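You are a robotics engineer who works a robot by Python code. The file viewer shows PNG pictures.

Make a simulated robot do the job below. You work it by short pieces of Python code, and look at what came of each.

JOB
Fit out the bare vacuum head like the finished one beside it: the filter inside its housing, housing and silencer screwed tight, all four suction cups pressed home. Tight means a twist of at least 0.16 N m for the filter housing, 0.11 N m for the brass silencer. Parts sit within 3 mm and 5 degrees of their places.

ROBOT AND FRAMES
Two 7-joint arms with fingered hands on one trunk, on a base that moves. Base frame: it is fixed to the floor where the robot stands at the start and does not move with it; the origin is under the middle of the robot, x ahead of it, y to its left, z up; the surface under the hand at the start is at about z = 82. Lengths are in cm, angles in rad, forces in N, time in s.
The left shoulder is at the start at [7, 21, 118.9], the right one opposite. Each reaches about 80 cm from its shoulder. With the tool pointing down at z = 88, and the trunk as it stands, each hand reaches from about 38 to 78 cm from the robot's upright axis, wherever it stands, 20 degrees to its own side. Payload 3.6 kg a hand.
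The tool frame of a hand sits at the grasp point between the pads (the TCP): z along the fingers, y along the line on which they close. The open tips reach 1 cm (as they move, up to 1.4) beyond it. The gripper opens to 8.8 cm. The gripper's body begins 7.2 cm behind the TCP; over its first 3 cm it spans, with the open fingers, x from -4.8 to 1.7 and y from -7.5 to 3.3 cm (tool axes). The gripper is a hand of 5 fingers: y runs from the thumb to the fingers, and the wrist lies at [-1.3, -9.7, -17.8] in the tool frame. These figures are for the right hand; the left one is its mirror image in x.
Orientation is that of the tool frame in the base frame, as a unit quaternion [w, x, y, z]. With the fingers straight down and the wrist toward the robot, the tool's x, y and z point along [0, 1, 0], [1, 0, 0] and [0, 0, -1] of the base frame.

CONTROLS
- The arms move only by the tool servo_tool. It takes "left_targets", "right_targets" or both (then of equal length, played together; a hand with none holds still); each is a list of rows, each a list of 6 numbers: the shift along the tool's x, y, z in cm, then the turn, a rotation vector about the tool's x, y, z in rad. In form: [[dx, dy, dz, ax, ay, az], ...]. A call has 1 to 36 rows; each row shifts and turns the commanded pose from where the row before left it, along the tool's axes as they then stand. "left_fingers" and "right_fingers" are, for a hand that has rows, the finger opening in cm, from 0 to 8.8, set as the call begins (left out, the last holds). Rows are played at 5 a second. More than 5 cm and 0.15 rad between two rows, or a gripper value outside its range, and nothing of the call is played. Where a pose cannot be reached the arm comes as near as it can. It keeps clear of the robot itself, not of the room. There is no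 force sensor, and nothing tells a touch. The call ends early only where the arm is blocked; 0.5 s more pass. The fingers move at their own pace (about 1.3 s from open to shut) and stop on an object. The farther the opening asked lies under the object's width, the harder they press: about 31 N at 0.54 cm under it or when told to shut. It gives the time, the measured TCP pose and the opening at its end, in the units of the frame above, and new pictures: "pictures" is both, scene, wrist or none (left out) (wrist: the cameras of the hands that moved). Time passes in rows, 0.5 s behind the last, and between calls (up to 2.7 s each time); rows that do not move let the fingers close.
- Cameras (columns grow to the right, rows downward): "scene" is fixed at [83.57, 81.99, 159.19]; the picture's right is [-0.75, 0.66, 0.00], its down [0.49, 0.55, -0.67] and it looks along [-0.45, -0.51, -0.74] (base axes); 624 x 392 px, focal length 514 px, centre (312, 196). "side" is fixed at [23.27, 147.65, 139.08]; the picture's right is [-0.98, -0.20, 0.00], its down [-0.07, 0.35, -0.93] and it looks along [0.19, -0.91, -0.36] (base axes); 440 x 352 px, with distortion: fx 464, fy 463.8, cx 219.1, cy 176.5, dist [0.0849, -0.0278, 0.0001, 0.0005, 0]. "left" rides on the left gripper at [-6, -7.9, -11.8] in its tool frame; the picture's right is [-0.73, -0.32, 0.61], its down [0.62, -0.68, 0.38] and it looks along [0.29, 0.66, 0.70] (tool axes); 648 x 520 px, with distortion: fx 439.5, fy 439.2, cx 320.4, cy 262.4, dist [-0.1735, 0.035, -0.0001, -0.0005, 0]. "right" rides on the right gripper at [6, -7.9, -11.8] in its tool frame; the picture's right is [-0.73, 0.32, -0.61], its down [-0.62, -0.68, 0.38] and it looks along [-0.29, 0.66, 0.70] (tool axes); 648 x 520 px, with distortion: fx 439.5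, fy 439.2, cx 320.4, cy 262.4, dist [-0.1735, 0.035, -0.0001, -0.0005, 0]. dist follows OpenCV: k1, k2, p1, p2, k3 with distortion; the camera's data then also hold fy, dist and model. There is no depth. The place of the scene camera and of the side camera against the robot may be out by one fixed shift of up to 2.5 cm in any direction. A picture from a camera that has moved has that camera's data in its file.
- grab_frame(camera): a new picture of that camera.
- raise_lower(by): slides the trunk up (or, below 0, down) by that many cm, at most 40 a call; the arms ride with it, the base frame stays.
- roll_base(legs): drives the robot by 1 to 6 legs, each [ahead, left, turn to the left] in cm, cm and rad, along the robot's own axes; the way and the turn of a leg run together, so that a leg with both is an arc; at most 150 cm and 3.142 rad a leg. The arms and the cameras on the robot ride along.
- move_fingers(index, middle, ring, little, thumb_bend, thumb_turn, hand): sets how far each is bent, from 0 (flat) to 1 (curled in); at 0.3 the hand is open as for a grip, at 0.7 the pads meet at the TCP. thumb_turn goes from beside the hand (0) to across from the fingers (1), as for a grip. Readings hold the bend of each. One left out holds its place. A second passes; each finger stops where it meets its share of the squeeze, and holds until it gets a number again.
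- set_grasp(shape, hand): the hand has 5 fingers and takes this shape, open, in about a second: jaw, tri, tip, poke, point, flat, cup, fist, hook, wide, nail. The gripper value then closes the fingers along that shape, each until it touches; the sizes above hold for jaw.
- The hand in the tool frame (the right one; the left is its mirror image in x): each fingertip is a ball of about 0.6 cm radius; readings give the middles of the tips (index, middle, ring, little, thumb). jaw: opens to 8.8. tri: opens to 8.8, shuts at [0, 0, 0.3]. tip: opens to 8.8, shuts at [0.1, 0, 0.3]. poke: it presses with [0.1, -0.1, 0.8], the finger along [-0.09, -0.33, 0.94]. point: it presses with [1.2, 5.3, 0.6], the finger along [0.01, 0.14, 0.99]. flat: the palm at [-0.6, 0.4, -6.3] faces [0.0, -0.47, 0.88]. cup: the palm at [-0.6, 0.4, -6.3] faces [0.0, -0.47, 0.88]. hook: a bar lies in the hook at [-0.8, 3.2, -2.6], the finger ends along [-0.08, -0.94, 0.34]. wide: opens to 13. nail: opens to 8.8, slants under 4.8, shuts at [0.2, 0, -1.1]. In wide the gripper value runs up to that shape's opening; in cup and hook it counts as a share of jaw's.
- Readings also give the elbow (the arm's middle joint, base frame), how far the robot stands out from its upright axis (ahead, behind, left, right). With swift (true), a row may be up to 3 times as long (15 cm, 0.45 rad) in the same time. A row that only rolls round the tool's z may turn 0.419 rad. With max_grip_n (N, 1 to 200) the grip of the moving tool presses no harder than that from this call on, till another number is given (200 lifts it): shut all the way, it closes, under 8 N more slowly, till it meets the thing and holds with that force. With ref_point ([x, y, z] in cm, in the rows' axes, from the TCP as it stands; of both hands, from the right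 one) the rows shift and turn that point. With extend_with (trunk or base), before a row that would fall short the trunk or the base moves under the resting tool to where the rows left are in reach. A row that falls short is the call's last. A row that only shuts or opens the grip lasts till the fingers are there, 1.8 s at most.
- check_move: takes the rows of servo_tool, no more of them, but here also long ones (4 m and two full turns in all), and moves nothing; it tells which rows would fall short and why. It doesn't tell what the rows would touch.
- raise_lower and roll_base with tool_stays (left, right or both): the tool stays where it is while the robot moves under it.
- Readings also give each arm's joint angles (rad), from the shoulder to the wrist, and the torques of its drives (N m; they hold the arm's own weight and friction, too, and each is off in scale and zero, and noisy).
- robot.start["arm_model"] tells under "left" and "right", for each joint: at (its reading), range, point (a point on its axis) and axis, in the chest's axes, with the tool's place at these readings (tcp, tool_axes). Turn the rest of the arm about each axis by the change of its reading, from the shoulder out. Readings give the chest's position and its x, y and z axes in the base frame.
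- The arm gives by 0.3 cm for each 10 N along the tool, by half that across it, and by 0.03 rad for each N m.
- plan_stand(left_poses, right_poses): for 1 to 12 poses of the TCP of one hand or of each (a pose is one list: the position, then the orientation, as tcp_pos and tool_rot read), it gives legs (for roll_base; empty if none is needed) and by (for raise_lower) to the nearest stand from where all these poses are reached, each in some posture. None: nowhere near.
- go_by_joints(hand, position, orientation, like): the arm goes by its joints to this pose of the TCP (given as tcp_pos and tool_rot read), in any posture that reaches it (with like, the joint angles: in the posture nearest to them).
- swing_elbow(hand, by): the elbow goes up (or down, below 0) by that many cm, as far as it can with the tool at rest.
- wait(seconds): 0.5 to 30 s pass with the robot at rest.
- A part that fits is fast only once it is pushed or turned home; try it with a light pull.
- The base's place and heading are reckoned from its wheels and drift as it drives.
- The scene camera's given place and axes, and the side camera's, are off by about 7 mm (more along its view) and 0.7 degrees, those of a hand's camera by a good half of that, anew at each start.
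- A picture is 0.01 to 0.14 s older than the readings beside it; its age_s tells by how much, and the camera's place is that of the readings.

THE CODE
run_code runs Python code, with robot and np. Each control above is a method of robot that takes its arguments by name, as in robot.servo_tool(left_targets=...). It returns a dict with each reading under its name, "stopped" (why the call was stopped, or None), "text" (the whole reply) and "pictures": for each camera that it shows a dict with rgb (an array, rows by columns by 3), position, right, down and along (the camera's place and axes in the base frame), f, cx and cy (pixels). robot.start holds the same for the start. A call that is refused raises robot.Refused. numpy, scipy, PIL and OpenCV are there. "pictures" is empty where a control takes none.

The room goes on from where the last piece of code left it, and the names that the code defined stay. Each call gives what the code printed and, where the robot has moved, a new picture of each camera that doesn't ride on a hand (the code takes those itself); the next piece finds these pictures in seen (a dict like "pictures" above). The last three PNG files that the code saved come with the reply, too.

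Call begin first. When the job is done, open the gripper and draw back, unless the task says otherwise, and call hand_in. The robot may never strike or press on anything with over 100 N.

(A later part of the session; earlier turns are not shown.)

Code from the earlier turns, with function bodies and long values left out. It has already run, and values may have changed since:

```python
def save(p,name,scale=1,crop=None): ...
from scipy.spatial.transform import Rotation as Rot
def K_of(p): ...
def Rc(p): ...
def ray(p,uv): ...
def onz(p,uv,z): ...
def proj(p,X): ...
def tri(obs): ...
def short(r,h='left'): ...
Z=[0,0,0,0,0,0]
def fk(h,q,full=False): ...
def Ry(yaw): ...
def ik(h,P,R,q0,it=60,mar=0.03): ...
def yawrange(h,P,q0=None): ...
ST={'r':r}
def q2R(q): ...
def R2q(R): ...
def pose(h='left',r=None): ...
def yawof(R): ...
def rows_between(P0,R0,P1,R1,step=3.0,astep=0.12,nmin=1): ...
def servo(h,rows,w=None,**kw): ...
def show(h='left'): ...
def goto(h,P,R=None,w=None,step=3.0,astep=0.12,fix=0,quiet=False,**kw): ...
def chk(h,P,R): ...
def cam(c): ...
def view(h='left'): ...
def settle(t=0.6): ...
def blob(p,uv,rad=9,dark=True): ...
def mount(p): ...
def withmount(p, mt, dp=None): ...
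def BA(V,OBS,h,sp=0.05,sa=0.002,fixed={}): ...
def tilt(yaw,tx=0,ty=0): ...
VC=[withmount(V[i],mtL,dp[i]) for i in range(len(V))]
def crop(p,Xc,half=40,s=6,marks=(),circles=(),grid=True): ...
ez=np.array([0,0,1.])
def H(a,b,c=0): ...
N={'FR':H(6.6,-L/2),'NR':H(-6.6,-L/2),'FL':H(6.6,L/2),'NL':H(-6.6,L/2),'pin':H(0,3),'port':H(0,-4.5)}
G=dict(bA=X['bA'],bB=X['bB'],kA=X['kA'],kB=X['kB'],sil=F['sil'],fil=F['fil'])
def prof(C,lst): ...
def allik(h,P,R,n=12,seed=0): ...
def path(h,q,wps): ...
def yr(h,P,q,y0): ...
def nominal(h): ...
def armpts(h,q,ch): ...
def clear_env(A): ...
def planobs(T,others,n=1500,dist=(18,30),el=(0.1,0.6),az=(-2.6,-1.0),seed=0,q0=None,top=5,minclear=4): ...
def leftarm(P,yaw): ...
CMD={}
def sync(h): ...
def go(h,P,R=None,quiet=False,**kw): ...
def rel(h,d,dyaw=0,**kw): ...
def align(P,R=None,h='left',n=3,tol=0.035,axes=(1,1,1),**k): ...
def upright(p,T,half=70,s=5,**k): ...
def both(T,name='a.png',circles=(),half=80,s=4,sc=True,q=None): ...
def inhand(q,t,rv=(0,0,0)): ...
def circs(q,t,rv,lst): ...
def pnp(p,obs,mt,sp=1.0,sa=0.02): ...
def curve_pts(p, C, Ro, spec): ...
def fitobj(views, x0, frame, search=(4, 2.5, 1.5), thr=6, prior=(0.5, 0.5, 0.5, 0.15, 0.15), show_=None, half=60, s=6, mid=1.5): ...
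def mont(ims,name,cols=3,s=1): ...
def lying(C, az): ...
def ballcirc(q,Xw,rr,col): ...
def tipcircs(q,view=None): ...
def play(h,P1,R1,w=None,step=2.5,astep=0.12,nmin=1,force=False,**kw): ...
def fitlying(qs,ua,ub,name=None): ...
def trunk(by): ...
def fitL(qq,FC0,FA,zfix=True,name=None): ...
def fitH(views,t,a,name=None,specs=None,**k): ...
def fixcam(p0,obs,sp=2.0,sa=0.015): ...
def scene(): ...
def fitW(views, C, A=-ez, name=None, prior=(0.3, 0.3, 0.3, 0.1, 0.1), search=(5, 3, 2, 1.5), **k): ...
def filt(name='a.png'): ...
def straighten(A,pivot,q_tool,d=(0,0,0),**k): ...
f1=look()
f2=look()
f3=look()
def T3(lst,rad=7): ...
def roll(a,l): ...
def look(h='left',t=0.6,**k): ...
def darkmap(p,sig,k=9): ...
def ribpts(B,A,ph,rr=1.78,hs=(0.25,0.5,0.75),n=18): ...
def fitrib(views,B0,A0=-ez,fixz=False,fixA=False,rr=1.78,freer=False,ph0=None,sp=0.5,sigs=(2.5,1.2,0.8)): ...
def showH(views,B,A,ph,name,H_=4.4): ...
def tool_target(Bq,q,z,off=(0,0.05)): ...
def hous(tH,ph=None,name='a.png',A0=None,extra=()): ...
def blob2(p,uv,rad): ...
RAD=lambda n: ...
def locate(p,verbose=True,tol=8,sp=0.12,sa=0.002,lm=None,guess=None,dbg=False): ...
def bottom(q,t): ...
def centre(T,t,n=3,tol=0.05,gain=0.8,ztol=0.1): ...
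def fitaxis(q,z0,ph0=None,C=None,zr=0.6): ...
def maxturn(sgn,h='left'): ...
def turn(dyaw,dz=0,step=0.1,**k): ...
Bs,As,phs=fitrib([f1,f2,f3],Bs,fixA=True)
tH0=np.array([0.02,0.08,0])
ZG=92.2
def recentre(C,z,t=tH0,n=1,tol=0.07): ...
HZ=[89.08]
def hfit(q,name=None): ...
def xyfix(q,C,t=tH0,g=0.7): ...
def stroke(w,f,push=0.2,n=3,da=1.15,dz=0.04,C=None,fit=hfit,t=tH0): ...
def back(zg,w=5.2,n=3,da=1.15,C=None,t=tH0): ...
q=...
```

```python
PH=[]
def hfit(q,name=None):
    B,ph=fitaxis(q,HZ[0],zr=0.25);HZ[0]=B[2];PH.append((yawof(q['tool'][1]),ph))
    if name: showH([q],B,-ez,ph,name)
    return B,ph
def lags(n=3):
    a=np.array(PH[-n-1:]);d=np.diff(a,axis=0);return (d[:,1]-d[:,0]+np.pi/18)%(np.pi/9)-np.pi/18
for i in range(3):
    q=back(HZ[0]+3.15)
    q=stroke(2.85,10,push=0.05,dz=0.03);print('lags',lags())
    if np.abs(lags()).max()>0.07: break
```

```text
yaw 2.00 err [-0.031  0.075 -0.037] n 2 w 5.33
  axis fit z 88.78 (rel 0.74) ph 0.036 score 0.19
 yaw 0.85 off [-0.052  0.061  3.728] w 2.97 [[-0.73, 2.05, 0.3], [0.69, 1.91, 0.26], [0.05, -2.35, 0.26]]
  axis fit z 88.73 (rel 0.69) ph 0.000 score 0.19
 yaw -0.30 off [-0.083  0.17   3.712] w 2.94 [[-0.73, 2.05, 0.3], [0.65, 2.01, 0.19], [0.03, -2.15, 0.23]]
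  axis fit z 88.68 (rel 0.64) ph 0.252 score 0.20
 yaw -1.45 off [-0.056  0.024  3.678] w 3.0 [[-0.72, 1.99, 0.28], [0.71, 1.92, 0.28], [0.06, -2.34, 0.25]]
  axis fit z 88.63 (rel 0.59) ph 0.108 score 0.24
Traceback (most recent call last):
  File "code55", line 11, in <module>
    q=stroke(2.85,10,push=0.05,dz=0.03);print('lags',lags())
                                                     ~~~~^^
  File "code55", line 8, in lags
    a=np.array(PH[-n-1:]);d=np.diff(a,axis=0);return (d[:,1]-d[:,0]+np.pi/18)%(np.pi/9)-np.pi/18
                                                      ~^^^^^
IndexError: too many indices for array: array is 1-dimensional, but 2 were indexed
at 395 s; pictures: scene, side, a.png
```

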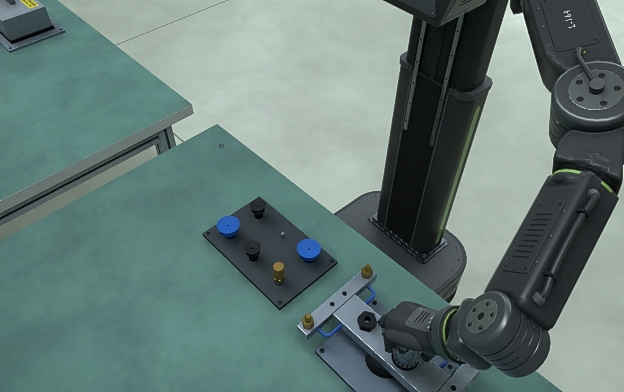

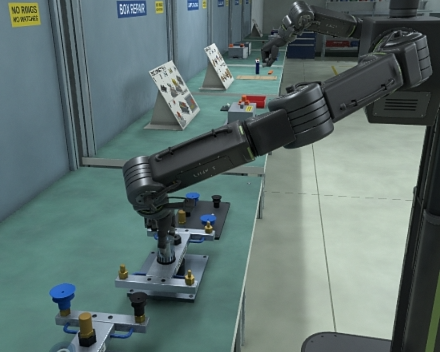

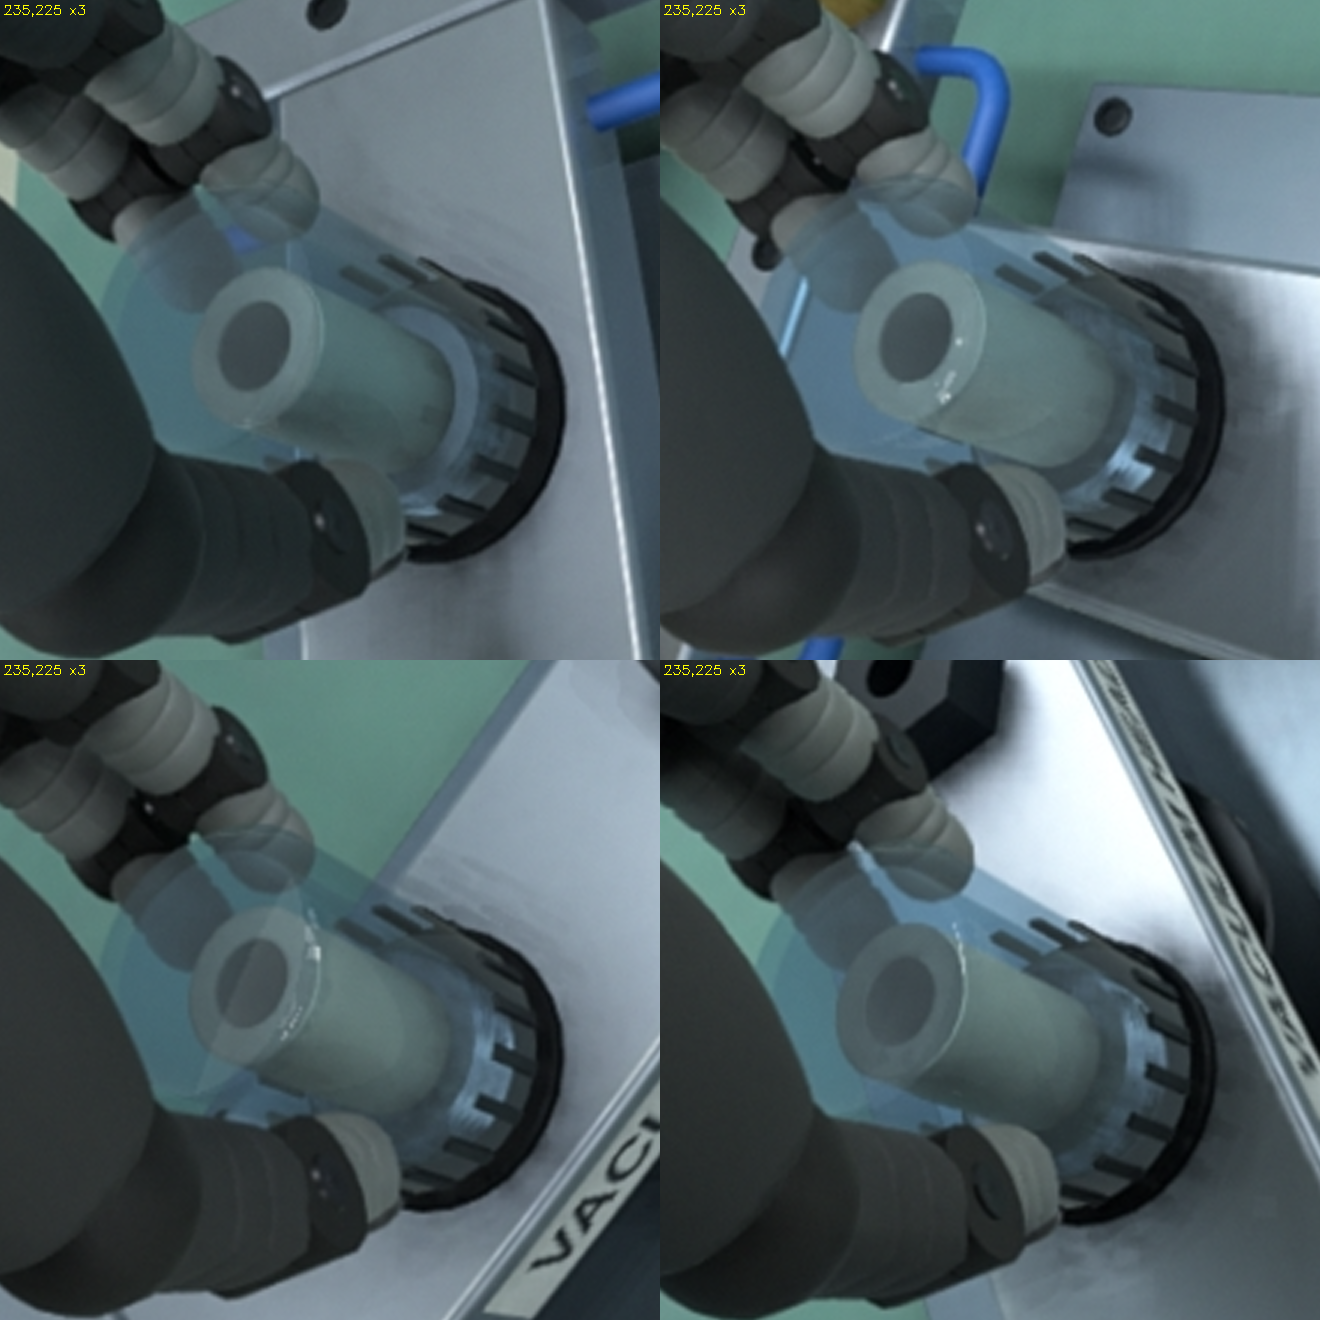

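```python
for i in range(2):
    q=back(HZ[0]+3.2)
    q=stroke(2.85,10,push=0.05,dz=0.03,fit=hfit);print('lags',lags())
    if np.abs(lags()).max()>0.08: break
```

```text
yaw 2.00 err [-0.009  0.057 -0.028] n 3 w 5.14
  axis fit z 88.65 (rel 0.61) ph 0.108 score 0.19
 yaw 0.85 off [-0.05  -0.01   3.726] w 2.98 [[-0.77, 1.98, 0.3], [0.7, 2.15, 0.27], [-0.11, -2.34, 0.32]]
  axis fit z 88.61 (rel 0.57) ph 0.048 score 0.20
 yaw -0.29 off [-0.151  0.037  3.688] w 3.03 [[-0.68, 2.05, 0.3], [0.7, 2.15, 0.27], [0.08, -2.13, 0.21]]
  axis fit z 88.57 (rel 0.53) ph 0.300 score 0.19
 yaw -1.45 off [-0.051  0.156  3.671] w 3.04 [[-0.69, 2.1, 0.27], [0.7, 2.15, 0.27], [-0.1, -2.25, 0.34]]
  axis fit z 88.53 (rel 0.49) ph 0.228 score 0.24
lags [0.04  0.001 0.037]
  yaw 2.00 err [0.036 0.011 0.014] n 2 w 5.28
  axis fit z 88.49 (rel 0.45) ph 0.228 score 0.20
 yaw 0.85 off [-0.13   0.037  3.587] w 2.84 [[-0.8, 2.12, 0.38], [0.85, 2.08, 0.36], [0.0, -2.24, 0.2]]
  axis fit z 88.51 (rel 0.47) ph 0.144 score 0.19
 yaw -0.29 off [-0.027  0.183  3.603] w 2.92 [[-0.8, 2.12, 0.38], [0.71, 2.03, 0.22], [0.06, -2.26, 0.38]]
  axis fit z 88.47 (rel 0.43) ph 0.324 score 0.20
 yaw -1.44 off [0.063 0.02  3.586] w 2.96 [[-0.74, 1.99, 0.37], [0.77, 1.94, 0.29], [-0.06, -2.27, 0.27]]
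  axis fit z 88.46 (rel 0.42) ph 0.276 score 0.24
lags [ 0.02  -0.072  0.052]
at 452 s; pictures: scene, side, a.png
```

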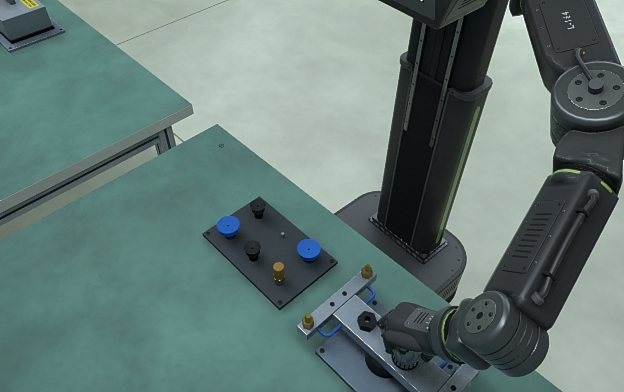

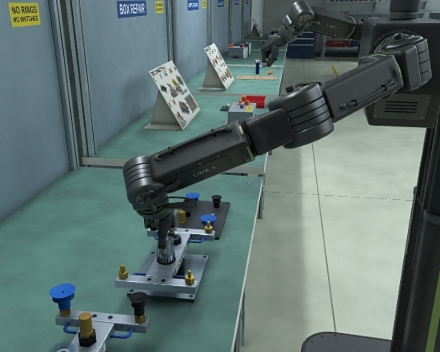

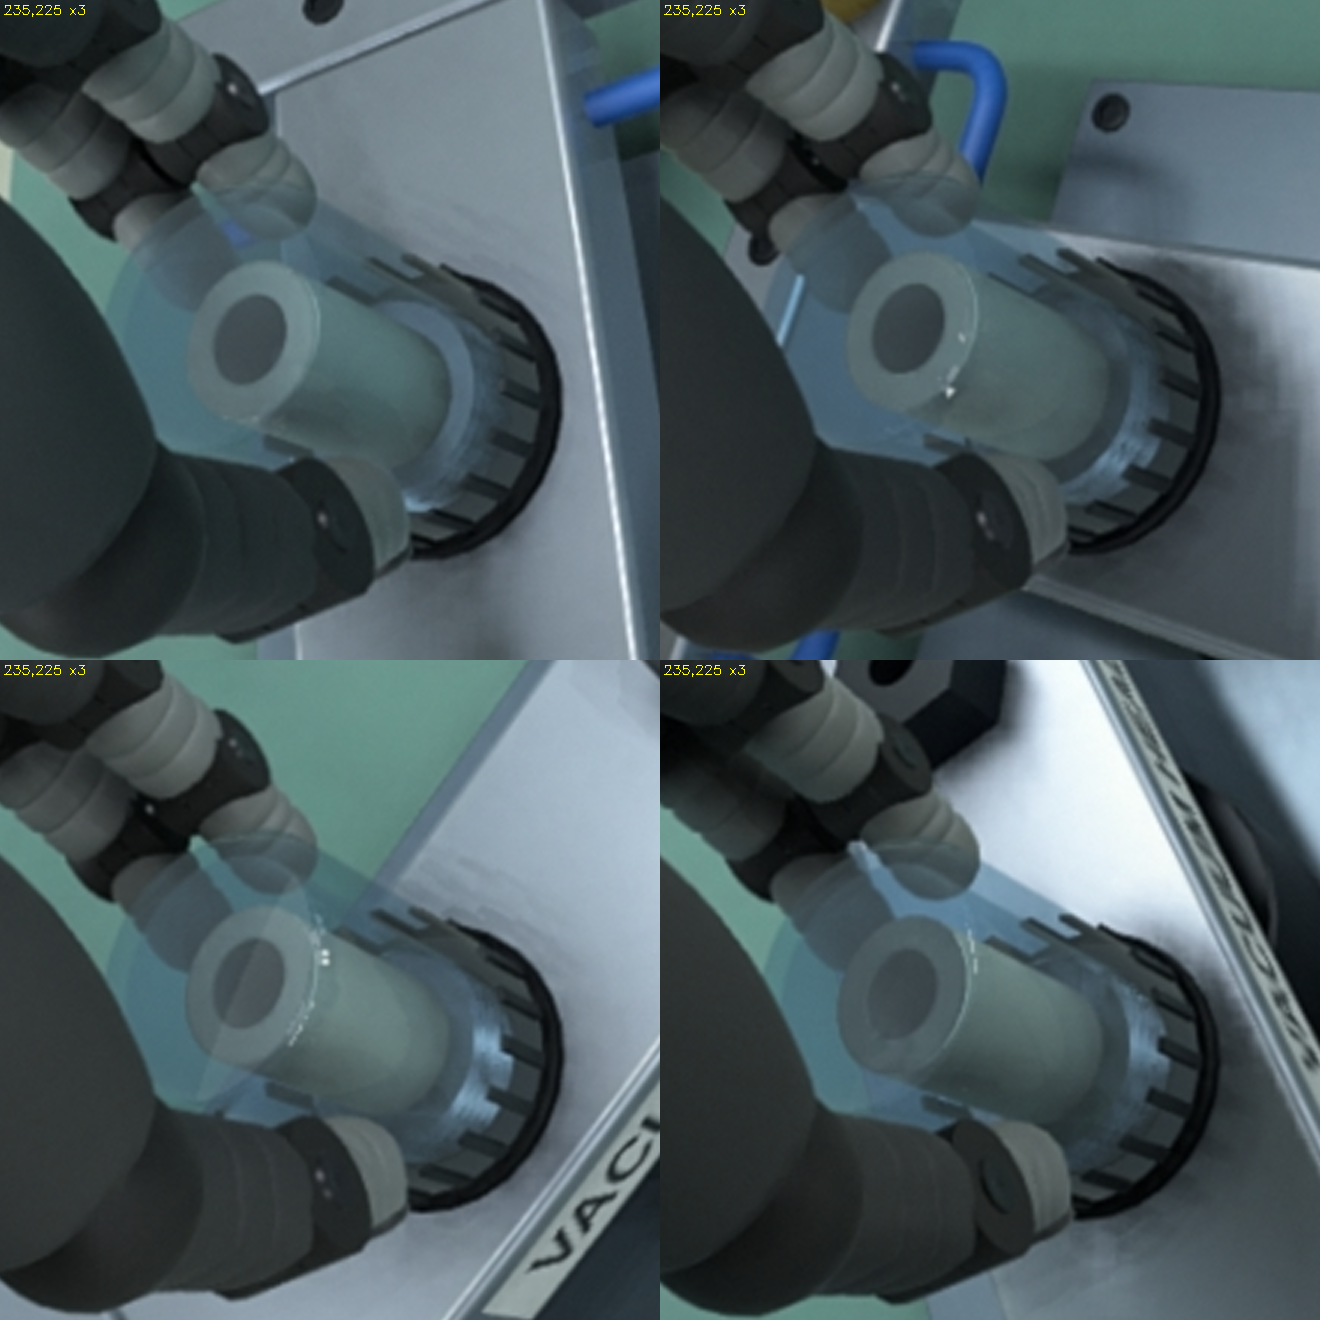

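```python
def fine(w,f,n=15,da=0.23,stopn=3,C=None,push=0.05,t=tH0,grip=True):
    C=N['pin'] if C is None else C
    if grip: servo('left',[Z]*3,w=w,max_grip_n=f)
    if push: rel('left',[0,0,-push],quiet=True)
    def ph_(q):
        import io,contextlib
        with contextlib.redirect_stdout(io.StringIO()): B,ph=fitaxis(q,HZ[0],zr=0.12)
        return B[2],ph
    q=look(verbose=False);z,p0=ph_(q);ims=[q];slow=0;tot=0
    for k in range(n):
        P0,R0=CMD['left'];go('left',P0+xyfix(q,C,t,0.4),Rot.from_euler('z',-da).as_matrix()@R0,astep=0.06,quiet=True)
        q=look(t=0.5,verbose=False);z,p=ph_(q);d=(p0-p+0.06)%(np.pi/9)-0.06;p0=p;tot+=d;ims.append(q);tp=np.array(ST['r']['left_fingertips'])
        print('yaw %.2f turned %.3f ph %.3f z %.2f'%(yawof(q['tool'][1]),d,p,z-C[2]),'w',ST['r']['left_width'],tp[[0,1,4],:2].tolist(),'tq',ST['r']['left_joint torques'][4:])
        slow=slow+1 if d<0.25*da else 0
        if slow>=stopn:break
    mont([crop(i,(345,335),110,3) for i in (ims[0],ims[len(ims)//2],ims[-1])],'a.png',3);print('total',tot);return q
q=back(HZ[0]+3.2)
q=fine(2.85,10)
```

```text
yaw 2.01 err [ 0.007 -0.05   0.031] n 2 w 5.27
yaw 1.78 turned -0.012 ph 0.288 z 0.39 w 3.11 [[-0.64, 1.95], [0.76, 1.96], [-0.29, -2.26]] tq [-0.62, -0.7, -0.14]
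yaw 1.55 turned 0.012 ph 0.276 z 0.42 w 3.01 [[-0.64, 1.95], [0.68, 2.02], [-0.07, -2.24]] tq [-0.3, -0.96, -0.21]
yaw 1.33 turned -0.036 ph 0.312 z 0.30 w 3.09 [[-0.64, 1.95], [0.68, 2.02], [-0.43, -2.23]] tq [-0.23, -1.34, -0.41]
total -0.035999999999999976
at 472 s; pictures: scene, side, a.png
```

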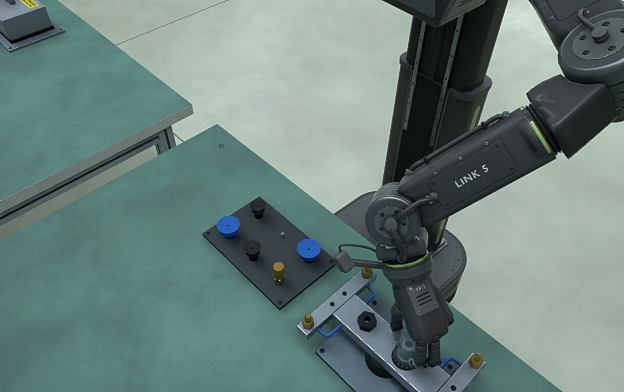

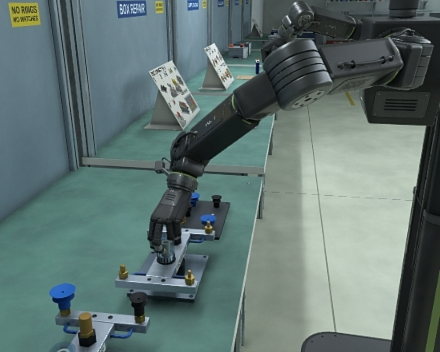

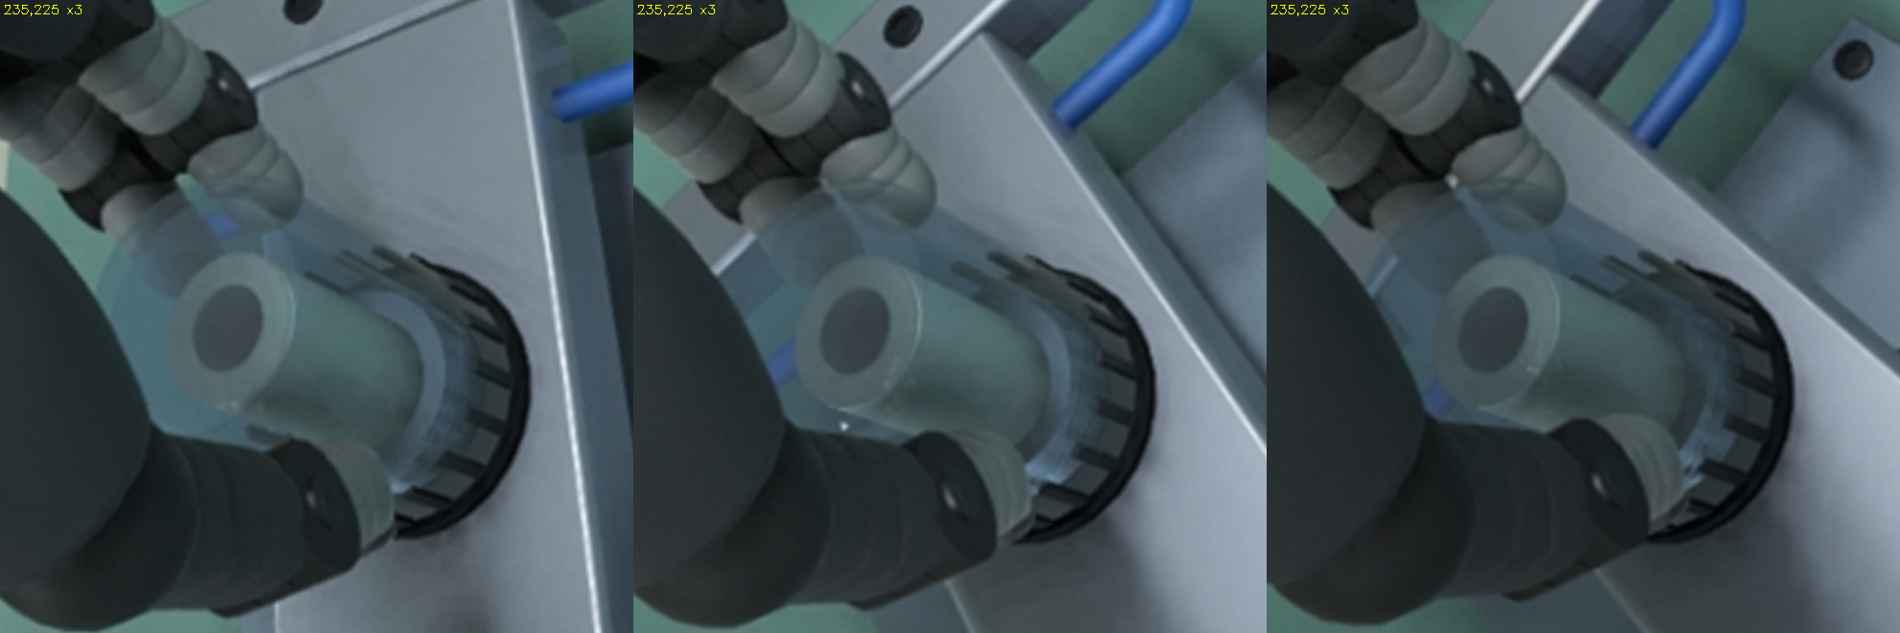

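```python
def tq(n=4):
    T=[]
    for i in range(n): T.append(settle(0.5)['left_joint torques'])
    return np.mean(T,0)
def wrench(dt,qj,tool):
    # external wrench that the hand exerts, about the TCP, in chest axes
    P,R,pts,axs=fk('left',qj,True);J=np.vstack([np.cross(axs,(P-pts)/100).T,axs.T])
    W=1/np.array([0.5,0.5,0.3,0.3,0.1,0.1,0.05]);A=np.vstack([J.T*W[:,None],np.diag([1/15,1/15,1/15,1/0.15,1/0.15,1/1.0])])
    return np.linalg.lstsq(A,np.r_[dt*W,np.zeros(6)],rcond=None)[0]
import io,contextlib
def hph(q):
    with contextlib.redirect_stdout(io.StringIO()): B,ph=fitaxis(q,HZ[0],zr=0.1)
    return ph,B[2]-N['pin'][2]
servo('left',[Z]*2,w=5.2)
HZ[0]=88.41
turn(0.8-yawof(CMD['left'][1]),0,0.12,quiet=True);q=recentre(N['pin'],91.55,n=2);print(hph(q))
P_start,R_start=CMD['left']
def run(n,da,meas,base=None,nt=3):
    out=[]
    for k in range(n):
        turn(-da,0,0.05,quiet=True);t=tq(nt);q=look(t=0,verbose=False);out.append(t);tp=np.array(ST['r']['left_fingertips'])
        s='yaw %.2f '%yawof(q['tool'][1])+str(meas(q))+' w %.2f '%ST['r']['left_width']+str(tp[[0,1,4],:2].tolist())
        if base is not None: s+=' dT '+str(np.round(t-base[k],2))+' W '+str(np.round(wrench(t-base[k],ST['r']['left_joint angles'],q['tool']),2))
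        print(s)
    return out,q
base,q=run(7,0.15,lambda q:np.round(hph(q),3))
go('left',P_start,R_start,astep=0.12,quiet=True);q=recentre(N['pin'],91.55,n=2)
servo('left',[Z]*4,w=2.4,max_grip_n=20);q=look();print(hph(q),ST['r']['left_width']);q0=q
t1,q=run(7,0.15,lambda q:np.round(hph(q),3),base)
mont([crop(i,(345,335),110,3) for i in (q0,q)],'a.png',3)
```

```text
yaw 0.81 err [-0.029  0.044  0.144] n 2 w 5.13
(np.float64(0.264), np.float64(0.4216465312914863))
yaw 0.66 [0.264 0.422] w 5.13 [[-0.68, 3.13], [0.66, 3.22], [0.03, -3.28]]
yaw 0.51 [0.276 0.452] w 5.13 [[-0.68, 3.13], [0.66, 3.22], [0.03, -3.28]]
yaw 0.36 [0.168 0.272] w 5.13 [[-0.68, 3.13], [0.66, 3.22], [0.03, -3.28]]
yaw 0.21 [0.276 0.452] w 5.13 [[-0.68, 3.13], [0.66, 3.22], [0.03, -3.28]]
yaw 0.06 [0.276 0.452] w 5.13 [[-0.68, 3.13], [0.66, 3.22], [0.03, -3.28]]
yaw -0.09 [0.264 0.452] w 5.13 [[-0.68, 3.13], [0.66, 3.22], [0.03, -3.28]]
yaw -0.24 [0.264 0.452] w 5.13 [[-0.68, 3.13], [0.66, 3.22], [0.03, -3.28]]
  yaw 0.81 err [0.009 0.001 0.022] n 2 w 5.15
 loc left ['b3', 'b4'] 0.11 dp [ 0.011 -0.114  0.014] tool [52.012 67.115 91.503] z [ 0.    -0.004] yaw 0.809
(np.float64(0.276), np.float64(0.4216465312914863)) 2.88
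yaw 0.67 [0.264 0.422] w 2.73 [[-0.64, 1.95], [0.88, 1.95], [-0.17, -2.17]] dT [ 0.83  0.86  1.19  0.3  -0.44  0.34 -0.06] W [ 0.35  0.29  2.51 -0.08 -0.15 -0.24]
yaw 0.52 [0.276 0.452] w 2.68 [[-0.69, 1.91], [0.59, 2.0], [-0.09, -2.23]] dT [ 0.04  1.8   0.43  0.46 -0.37  0.18 -0.3 ] W [-2.38  1.    2.92 -0.12 -0.18 -0.49]
yaw 0.37 [0.276 0.452] w 2.67 [[-0.86, 1.94], [0.69, 1.93], [-0.38, -2.25]] dT [ 0.02  3.43 -0.06 -0.8  -0.58 -0.39 -0.48] W [-3.97  4.04  3.83 -0.11 -0.15 -0.56]
yaw 0.22 [0.276 0.452] w 2.69 [[-0.83, 1.88], [0.76, 1.93], [-0.49, -2.08]] dT [ 0.93  4.28  0.47 -1.99 -0.94 -0.51 -0.5 ] W [-2.75  6.35  4.77 -0.09 -0.16 -0.53]
yaw 0.07 [0.288 0.392] w 2.63 [[-0.8, 1.84], [0.58, 1.93], [-0.54, -1.99]] dT [ 1.1   6.93  0.17 -3.89 -1.23 -1.09 -0.53] W [-4.39 10.61  6.32 -0.09 -0.19 -0.39]
yaw -0.08 [0.252 0.452] w 2.68 [[-0.86, 1.93], [0.72, 2.05], [-0.25, -2.05]] dT [ 0.65  3.84  0.23 -2.75 -0.96 -0.27 -0.45] W [-0.33  7.11  2.23 -0.03 -0.13 -0.34]
yaw -0.23 [0.3   0.362] w 2.72 [[-0.86, 1.93], [0.72, 2.05], [-0.4, -2.09]] dT [ 0.94  2.75  0.35 -2.72 -0.99  0.24 -0.54] W [ 1.79  6.7   0.86  0.02 -0.08 -0.42]
at 521 s; pictures: scene, side, a.png
```

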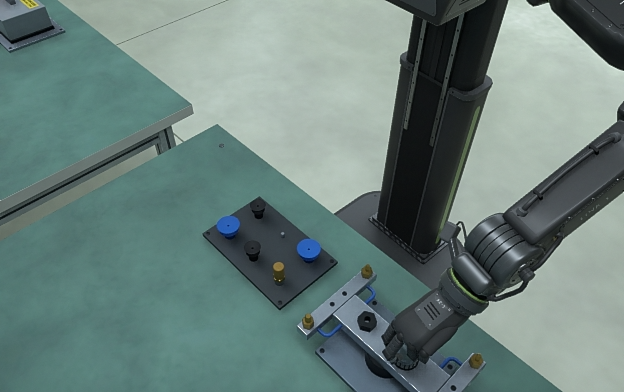

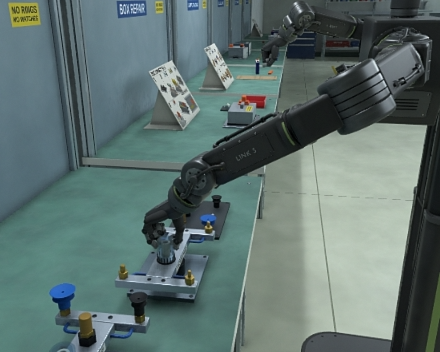

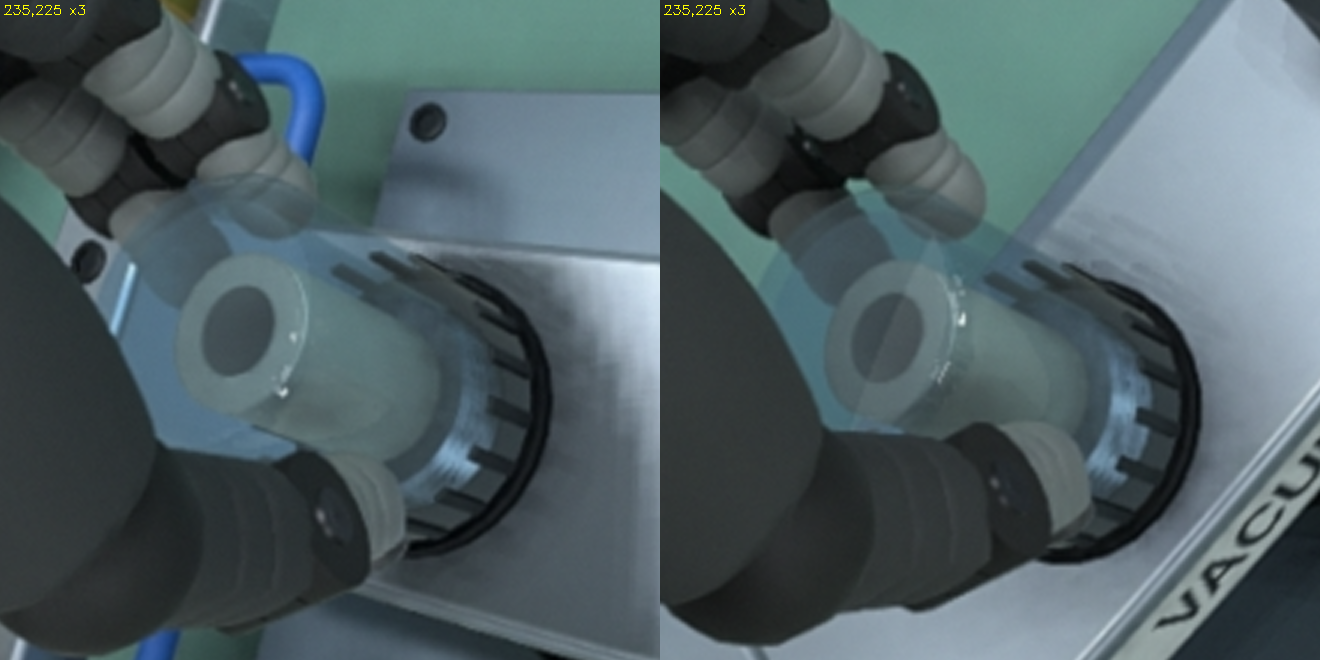

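```python
servo('left',[Z]*2,w=5.5)
rel('left',[0,0,8],step=1.5)
go('left',[49.6,65.8,99],tilt(-0.4,0,0.8));g2=look()
B,ph=fitaxis(g2,88.45)
Sp=np.array([56.47,100.49,88.01])
mont([crop(g2,N['pin']+2*ez,75,6),crop(f2,Sp+2*ez,75,6)],'a.png',2)
```

```text
left t 524.9 P [51.96 67.34 99.5 ] yaw -0.235 zaxis [-0.005 -0.004 -1.   ] w 5.64 stop None
left t 527.0 P [49.49 65.5  99.54] yaw -0.392 zaxis [ 0.276  0.664 -0.695] w 5.64 stop None
 loc left ['h3', 'h4'] 0.12 dp [ 0.023 -0.036 -0.012] tool [49.485 65.454 99.505] z [0.275 0.662] yaw -0.391
  axis fit z 88.45 (rel 0.41) ph 0.276 score 0.26
at 528 s; pictures: scene, side, a.png
```

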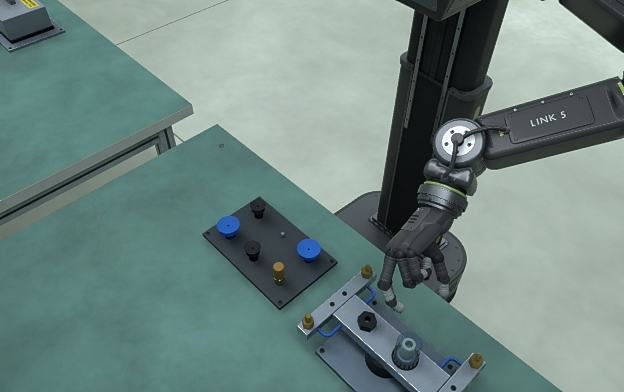

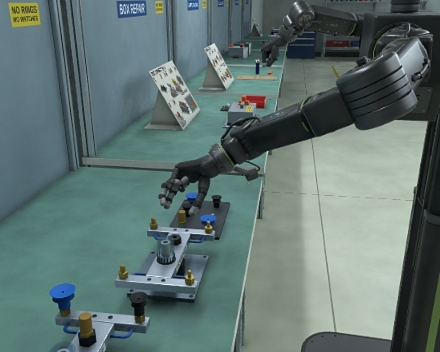

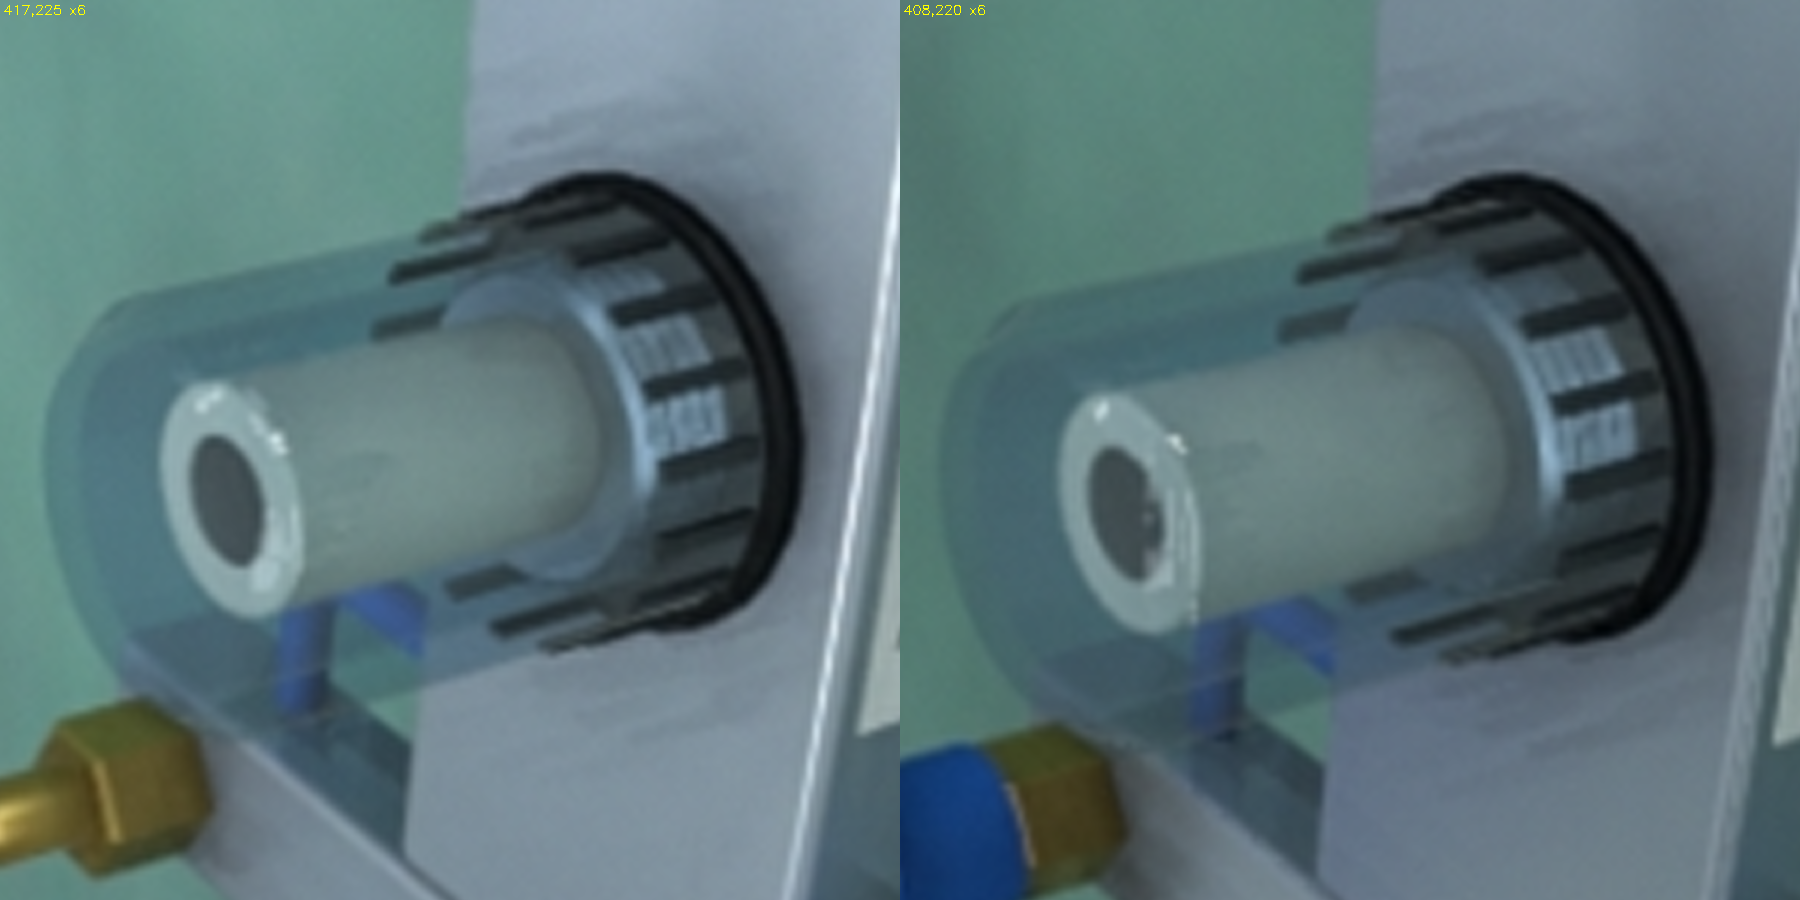

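```python
rel('left',[0,0,3])
go('left',[53,52,100],-0.3,w=3.4);s1=look()
go('left',np.r_[G['sil'][:2],91],-0.3);s2=look();ps=scene()
SIL=[('c',0.0,0.80,0),('c',0.15,0.9,-1),('l',0.3,2.5,0.9)]
SILs=[('c',0.15,0.9,-1),('l',0.3,2.5,0.9)]
Cs,As=fitW([(s1,SILs),(s2,SILs),(ps,SILs),(VC[12],SILs)],G['sil'],-ez,'a.png',half=60,s=5,mid=2);print(Cs,As)
print('sample',fitW([(f1,SILs),(f2,SILs),(f3,SILs)],[56.85,93.04,92.66],-ez,'b.png',half=60,s=5,mid=2))
```

```text
left t 528.5 P [ 49.56  65.54 102.6 ] yaw -0.392 zaxis [ 0.276  0.664 -0.695] w 5.64 stop None
left t 530.7 P [ 53.11  51.7  100.64] yaw -0.291 zaxis [ 0.001  0.006 -1.   ] w 3.24 stop None
 loc left ['b1', 'bB', 'h1', 'h2', 'kB'] 0.53 dp [-0.036 -0.145  0.031] tool [ 53.07   51.694 100.681] z [0.001 0.004] yaw -0.295
left t 533.7 P [56.25 42.4  91.66] yaw -0.294 zaxis [ 0.004  0.008 -1.   ] w 3.24 stop None
 loc left ['bA', 'bB'] 0.04 dp [-0.155  0.025 -0.117] tool [56.096 42.277 91.598] z [0.002 0.006] yaw -0.293
 fit [ 0.04  -0.015 -0.263 -0.001  0.019] n 131 inl 115 med px 0.22
[55.854 42.366 87.375] [ 0.001  0.019 -1.   ]
 fit [ 0.048 -0.032 -0.182 -0.016 -0.018] n 99 inl 69 med px 0.50
sample (array([56.818, 93.088, 92.842]), array([ 0.016, -0.018, -1.   ]))
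at 534 s; pictures: scene, side, a.png, b.png
```

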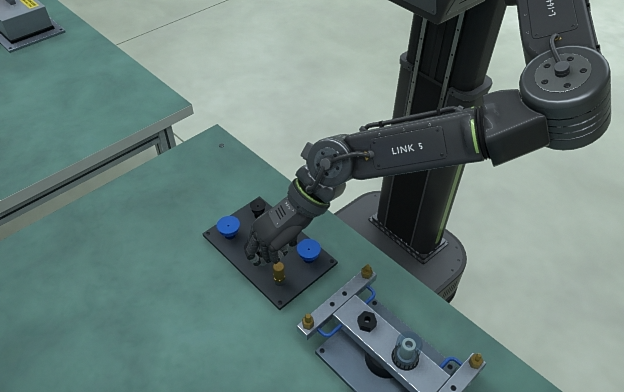

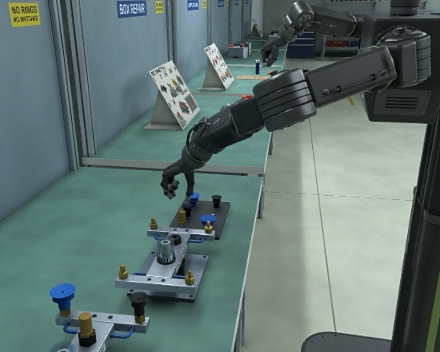

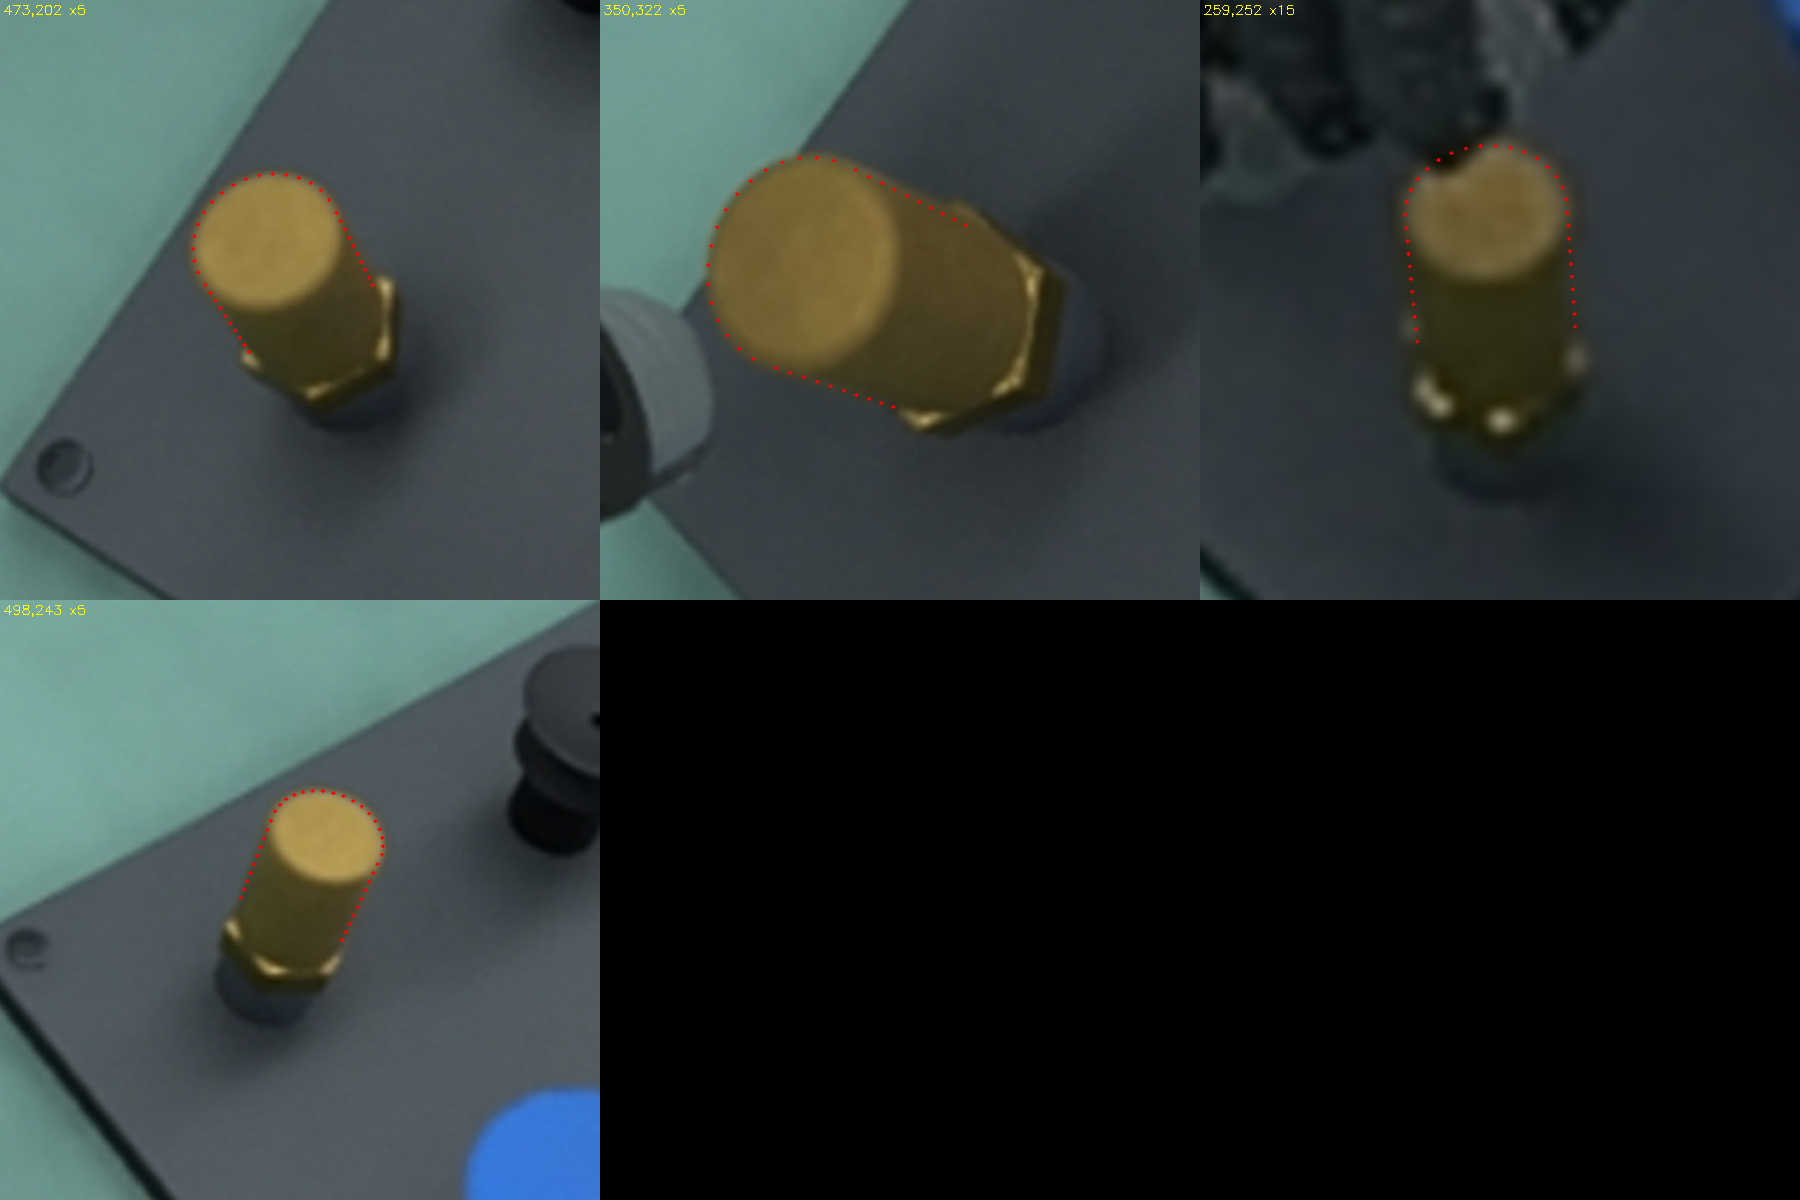

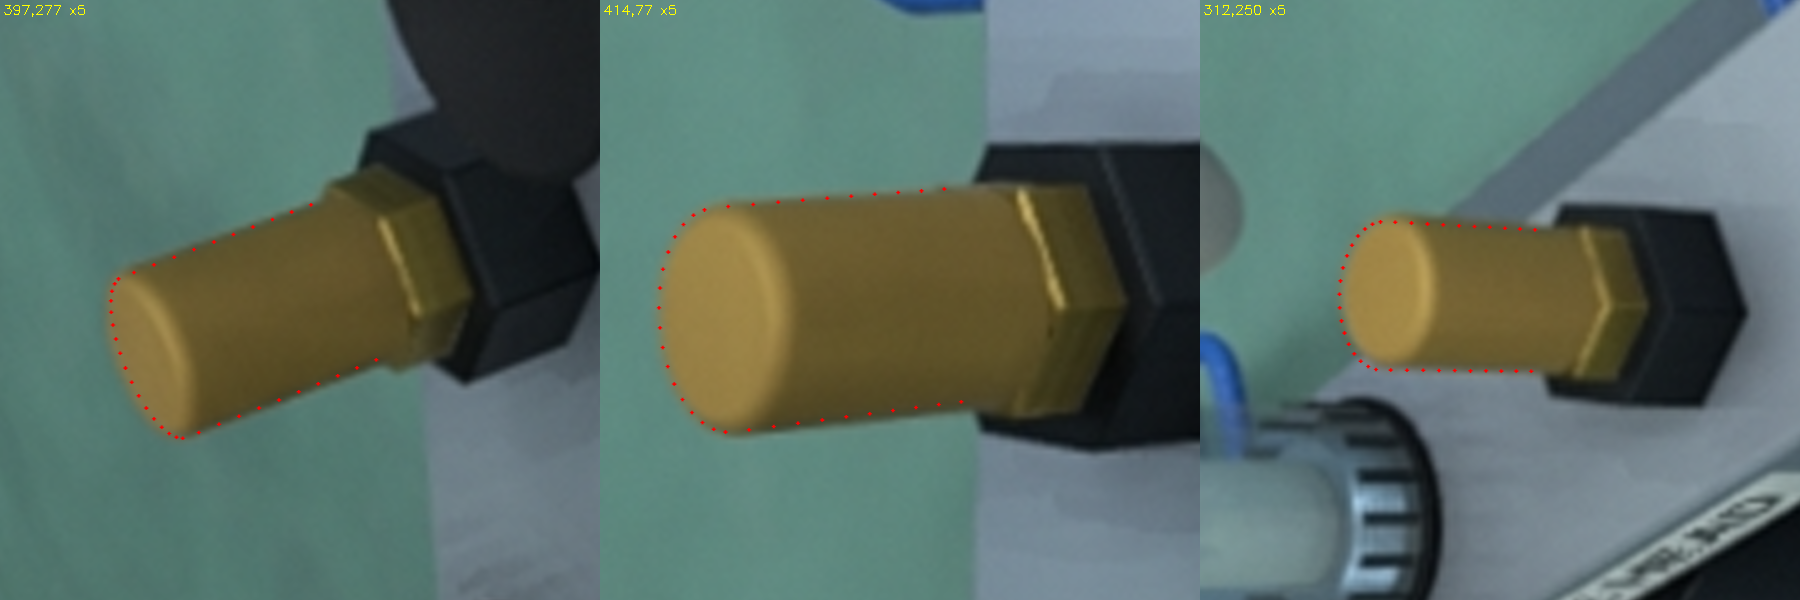

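```python
CMD['left']=s2['tool']
tS0=np.array([0,0.1,0])
go('left',np.r_[Cs[:2]-[0.1,0],88.8],-0.3,step=1)
q=recentre(Cs,88.8,tS0,n=2)
rel('left',[0,0,-2.5],step=0.6)
q=recentre(Cs,86.3,tS0,n=2)
servo('left',[Z]*3,w=1.35,max_grip_n=6)
def sil(t,name='a.png',sc=True,A0=None,prior=(0.25,0.25,0.25,0.1,0.1)):
    q=look();P,R=q['tool'];vs=[(q,SILh)]+([(scene(),SILs)] if sc else [])
    C,A=fitW(vs,P+R@t,R[:,2] if A0 is None else A0,name,half=90,s=4,mid=2,search=(8,5,3,1.5),prior=prior);tp=np.array(ST['r']['left_fingertips'])
    print('  top',C,'A',A,'in tool',R.T@(C-P),R.T@A,'w',ST['r']['left_width'],tp[[0,1,4]].tolist());return q,C,A,R.T@(C-P)
SILh=[('c',0.15,0.9,-1),('c',0.2,0.88,1),('l',0.3,2.6,0.9)]
q,C,A,tS=sil(np.array([0,0.15,-1.07]))
rel('left',[0,0,0.6],step=0.3);settle(2)
q,C,A,tS=sil(tS,'b.png')
```

```text
left t 535.4 P [55.49 42.35 88.67] yaw -0.294 zaxis [-0.001 -0.006 -1.   ] w 3.24 stop None
  yaw -0.29 err [-0.004  0.027  0.012] n 2 w 3.24
left t 538.4 P [55.76 42.12 86.39] yaw -0.294 zaxis [-0.002 -0.007 -1.   ] w 3.24 stop None
  yaw -0.29 err [-0.038  0.046 -0.044] n 2 w 3.24
 loc left ['bA', 'bB'] 0.03 dp [-0.115  0.005 -0.011] tool [55.807 42.353 86.355] z [ 0.    -0.006] yaw -0.294
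 fit [-0.124  0.05  -0.16   0.037  0.027] n 59 inl 51 med px 0.29
  top [56.001 42.193 87.586] A [-0.037  0.021 -0.999] in tool [-0.104  0.234 -1.23 ] [ 0.015 -0.044  0.999] w 1.58 [[-0.67, 1.29, 0.33], [0.72, 1.17, 0.31], [0.06, -1.33, 0.22]]
left t 543.1 P [55.8  42.38 86.93] yaw -0.291 zaxis [ 0.    -0.007 -1.   ] w 1.57 stop None
 loc left ['bA', 'bB'] 0.08 dp [ 0.006  0.005 -0.057] tool [55.746 42.388 86.893] z [ 0.    -0.005] yaw -0.293
 fit [ 0.095 -0.037  0.109 -0.013 -0.008] n 64 inl 55 med px 0.33
  top [55.902 42.321 88.015] A [ 0.014 -0.013 -1.   ] in tool [-0.024  0.171 -1.121] [-0.003  0.015  1.   ] w 1.41 [[-0.83, 1.22, 0.28], [0.72, 1.17, 0.31], [-0.01, -1.46, 0.25]]
at 546 s; pictures: scene, side, a.png, b.png
```

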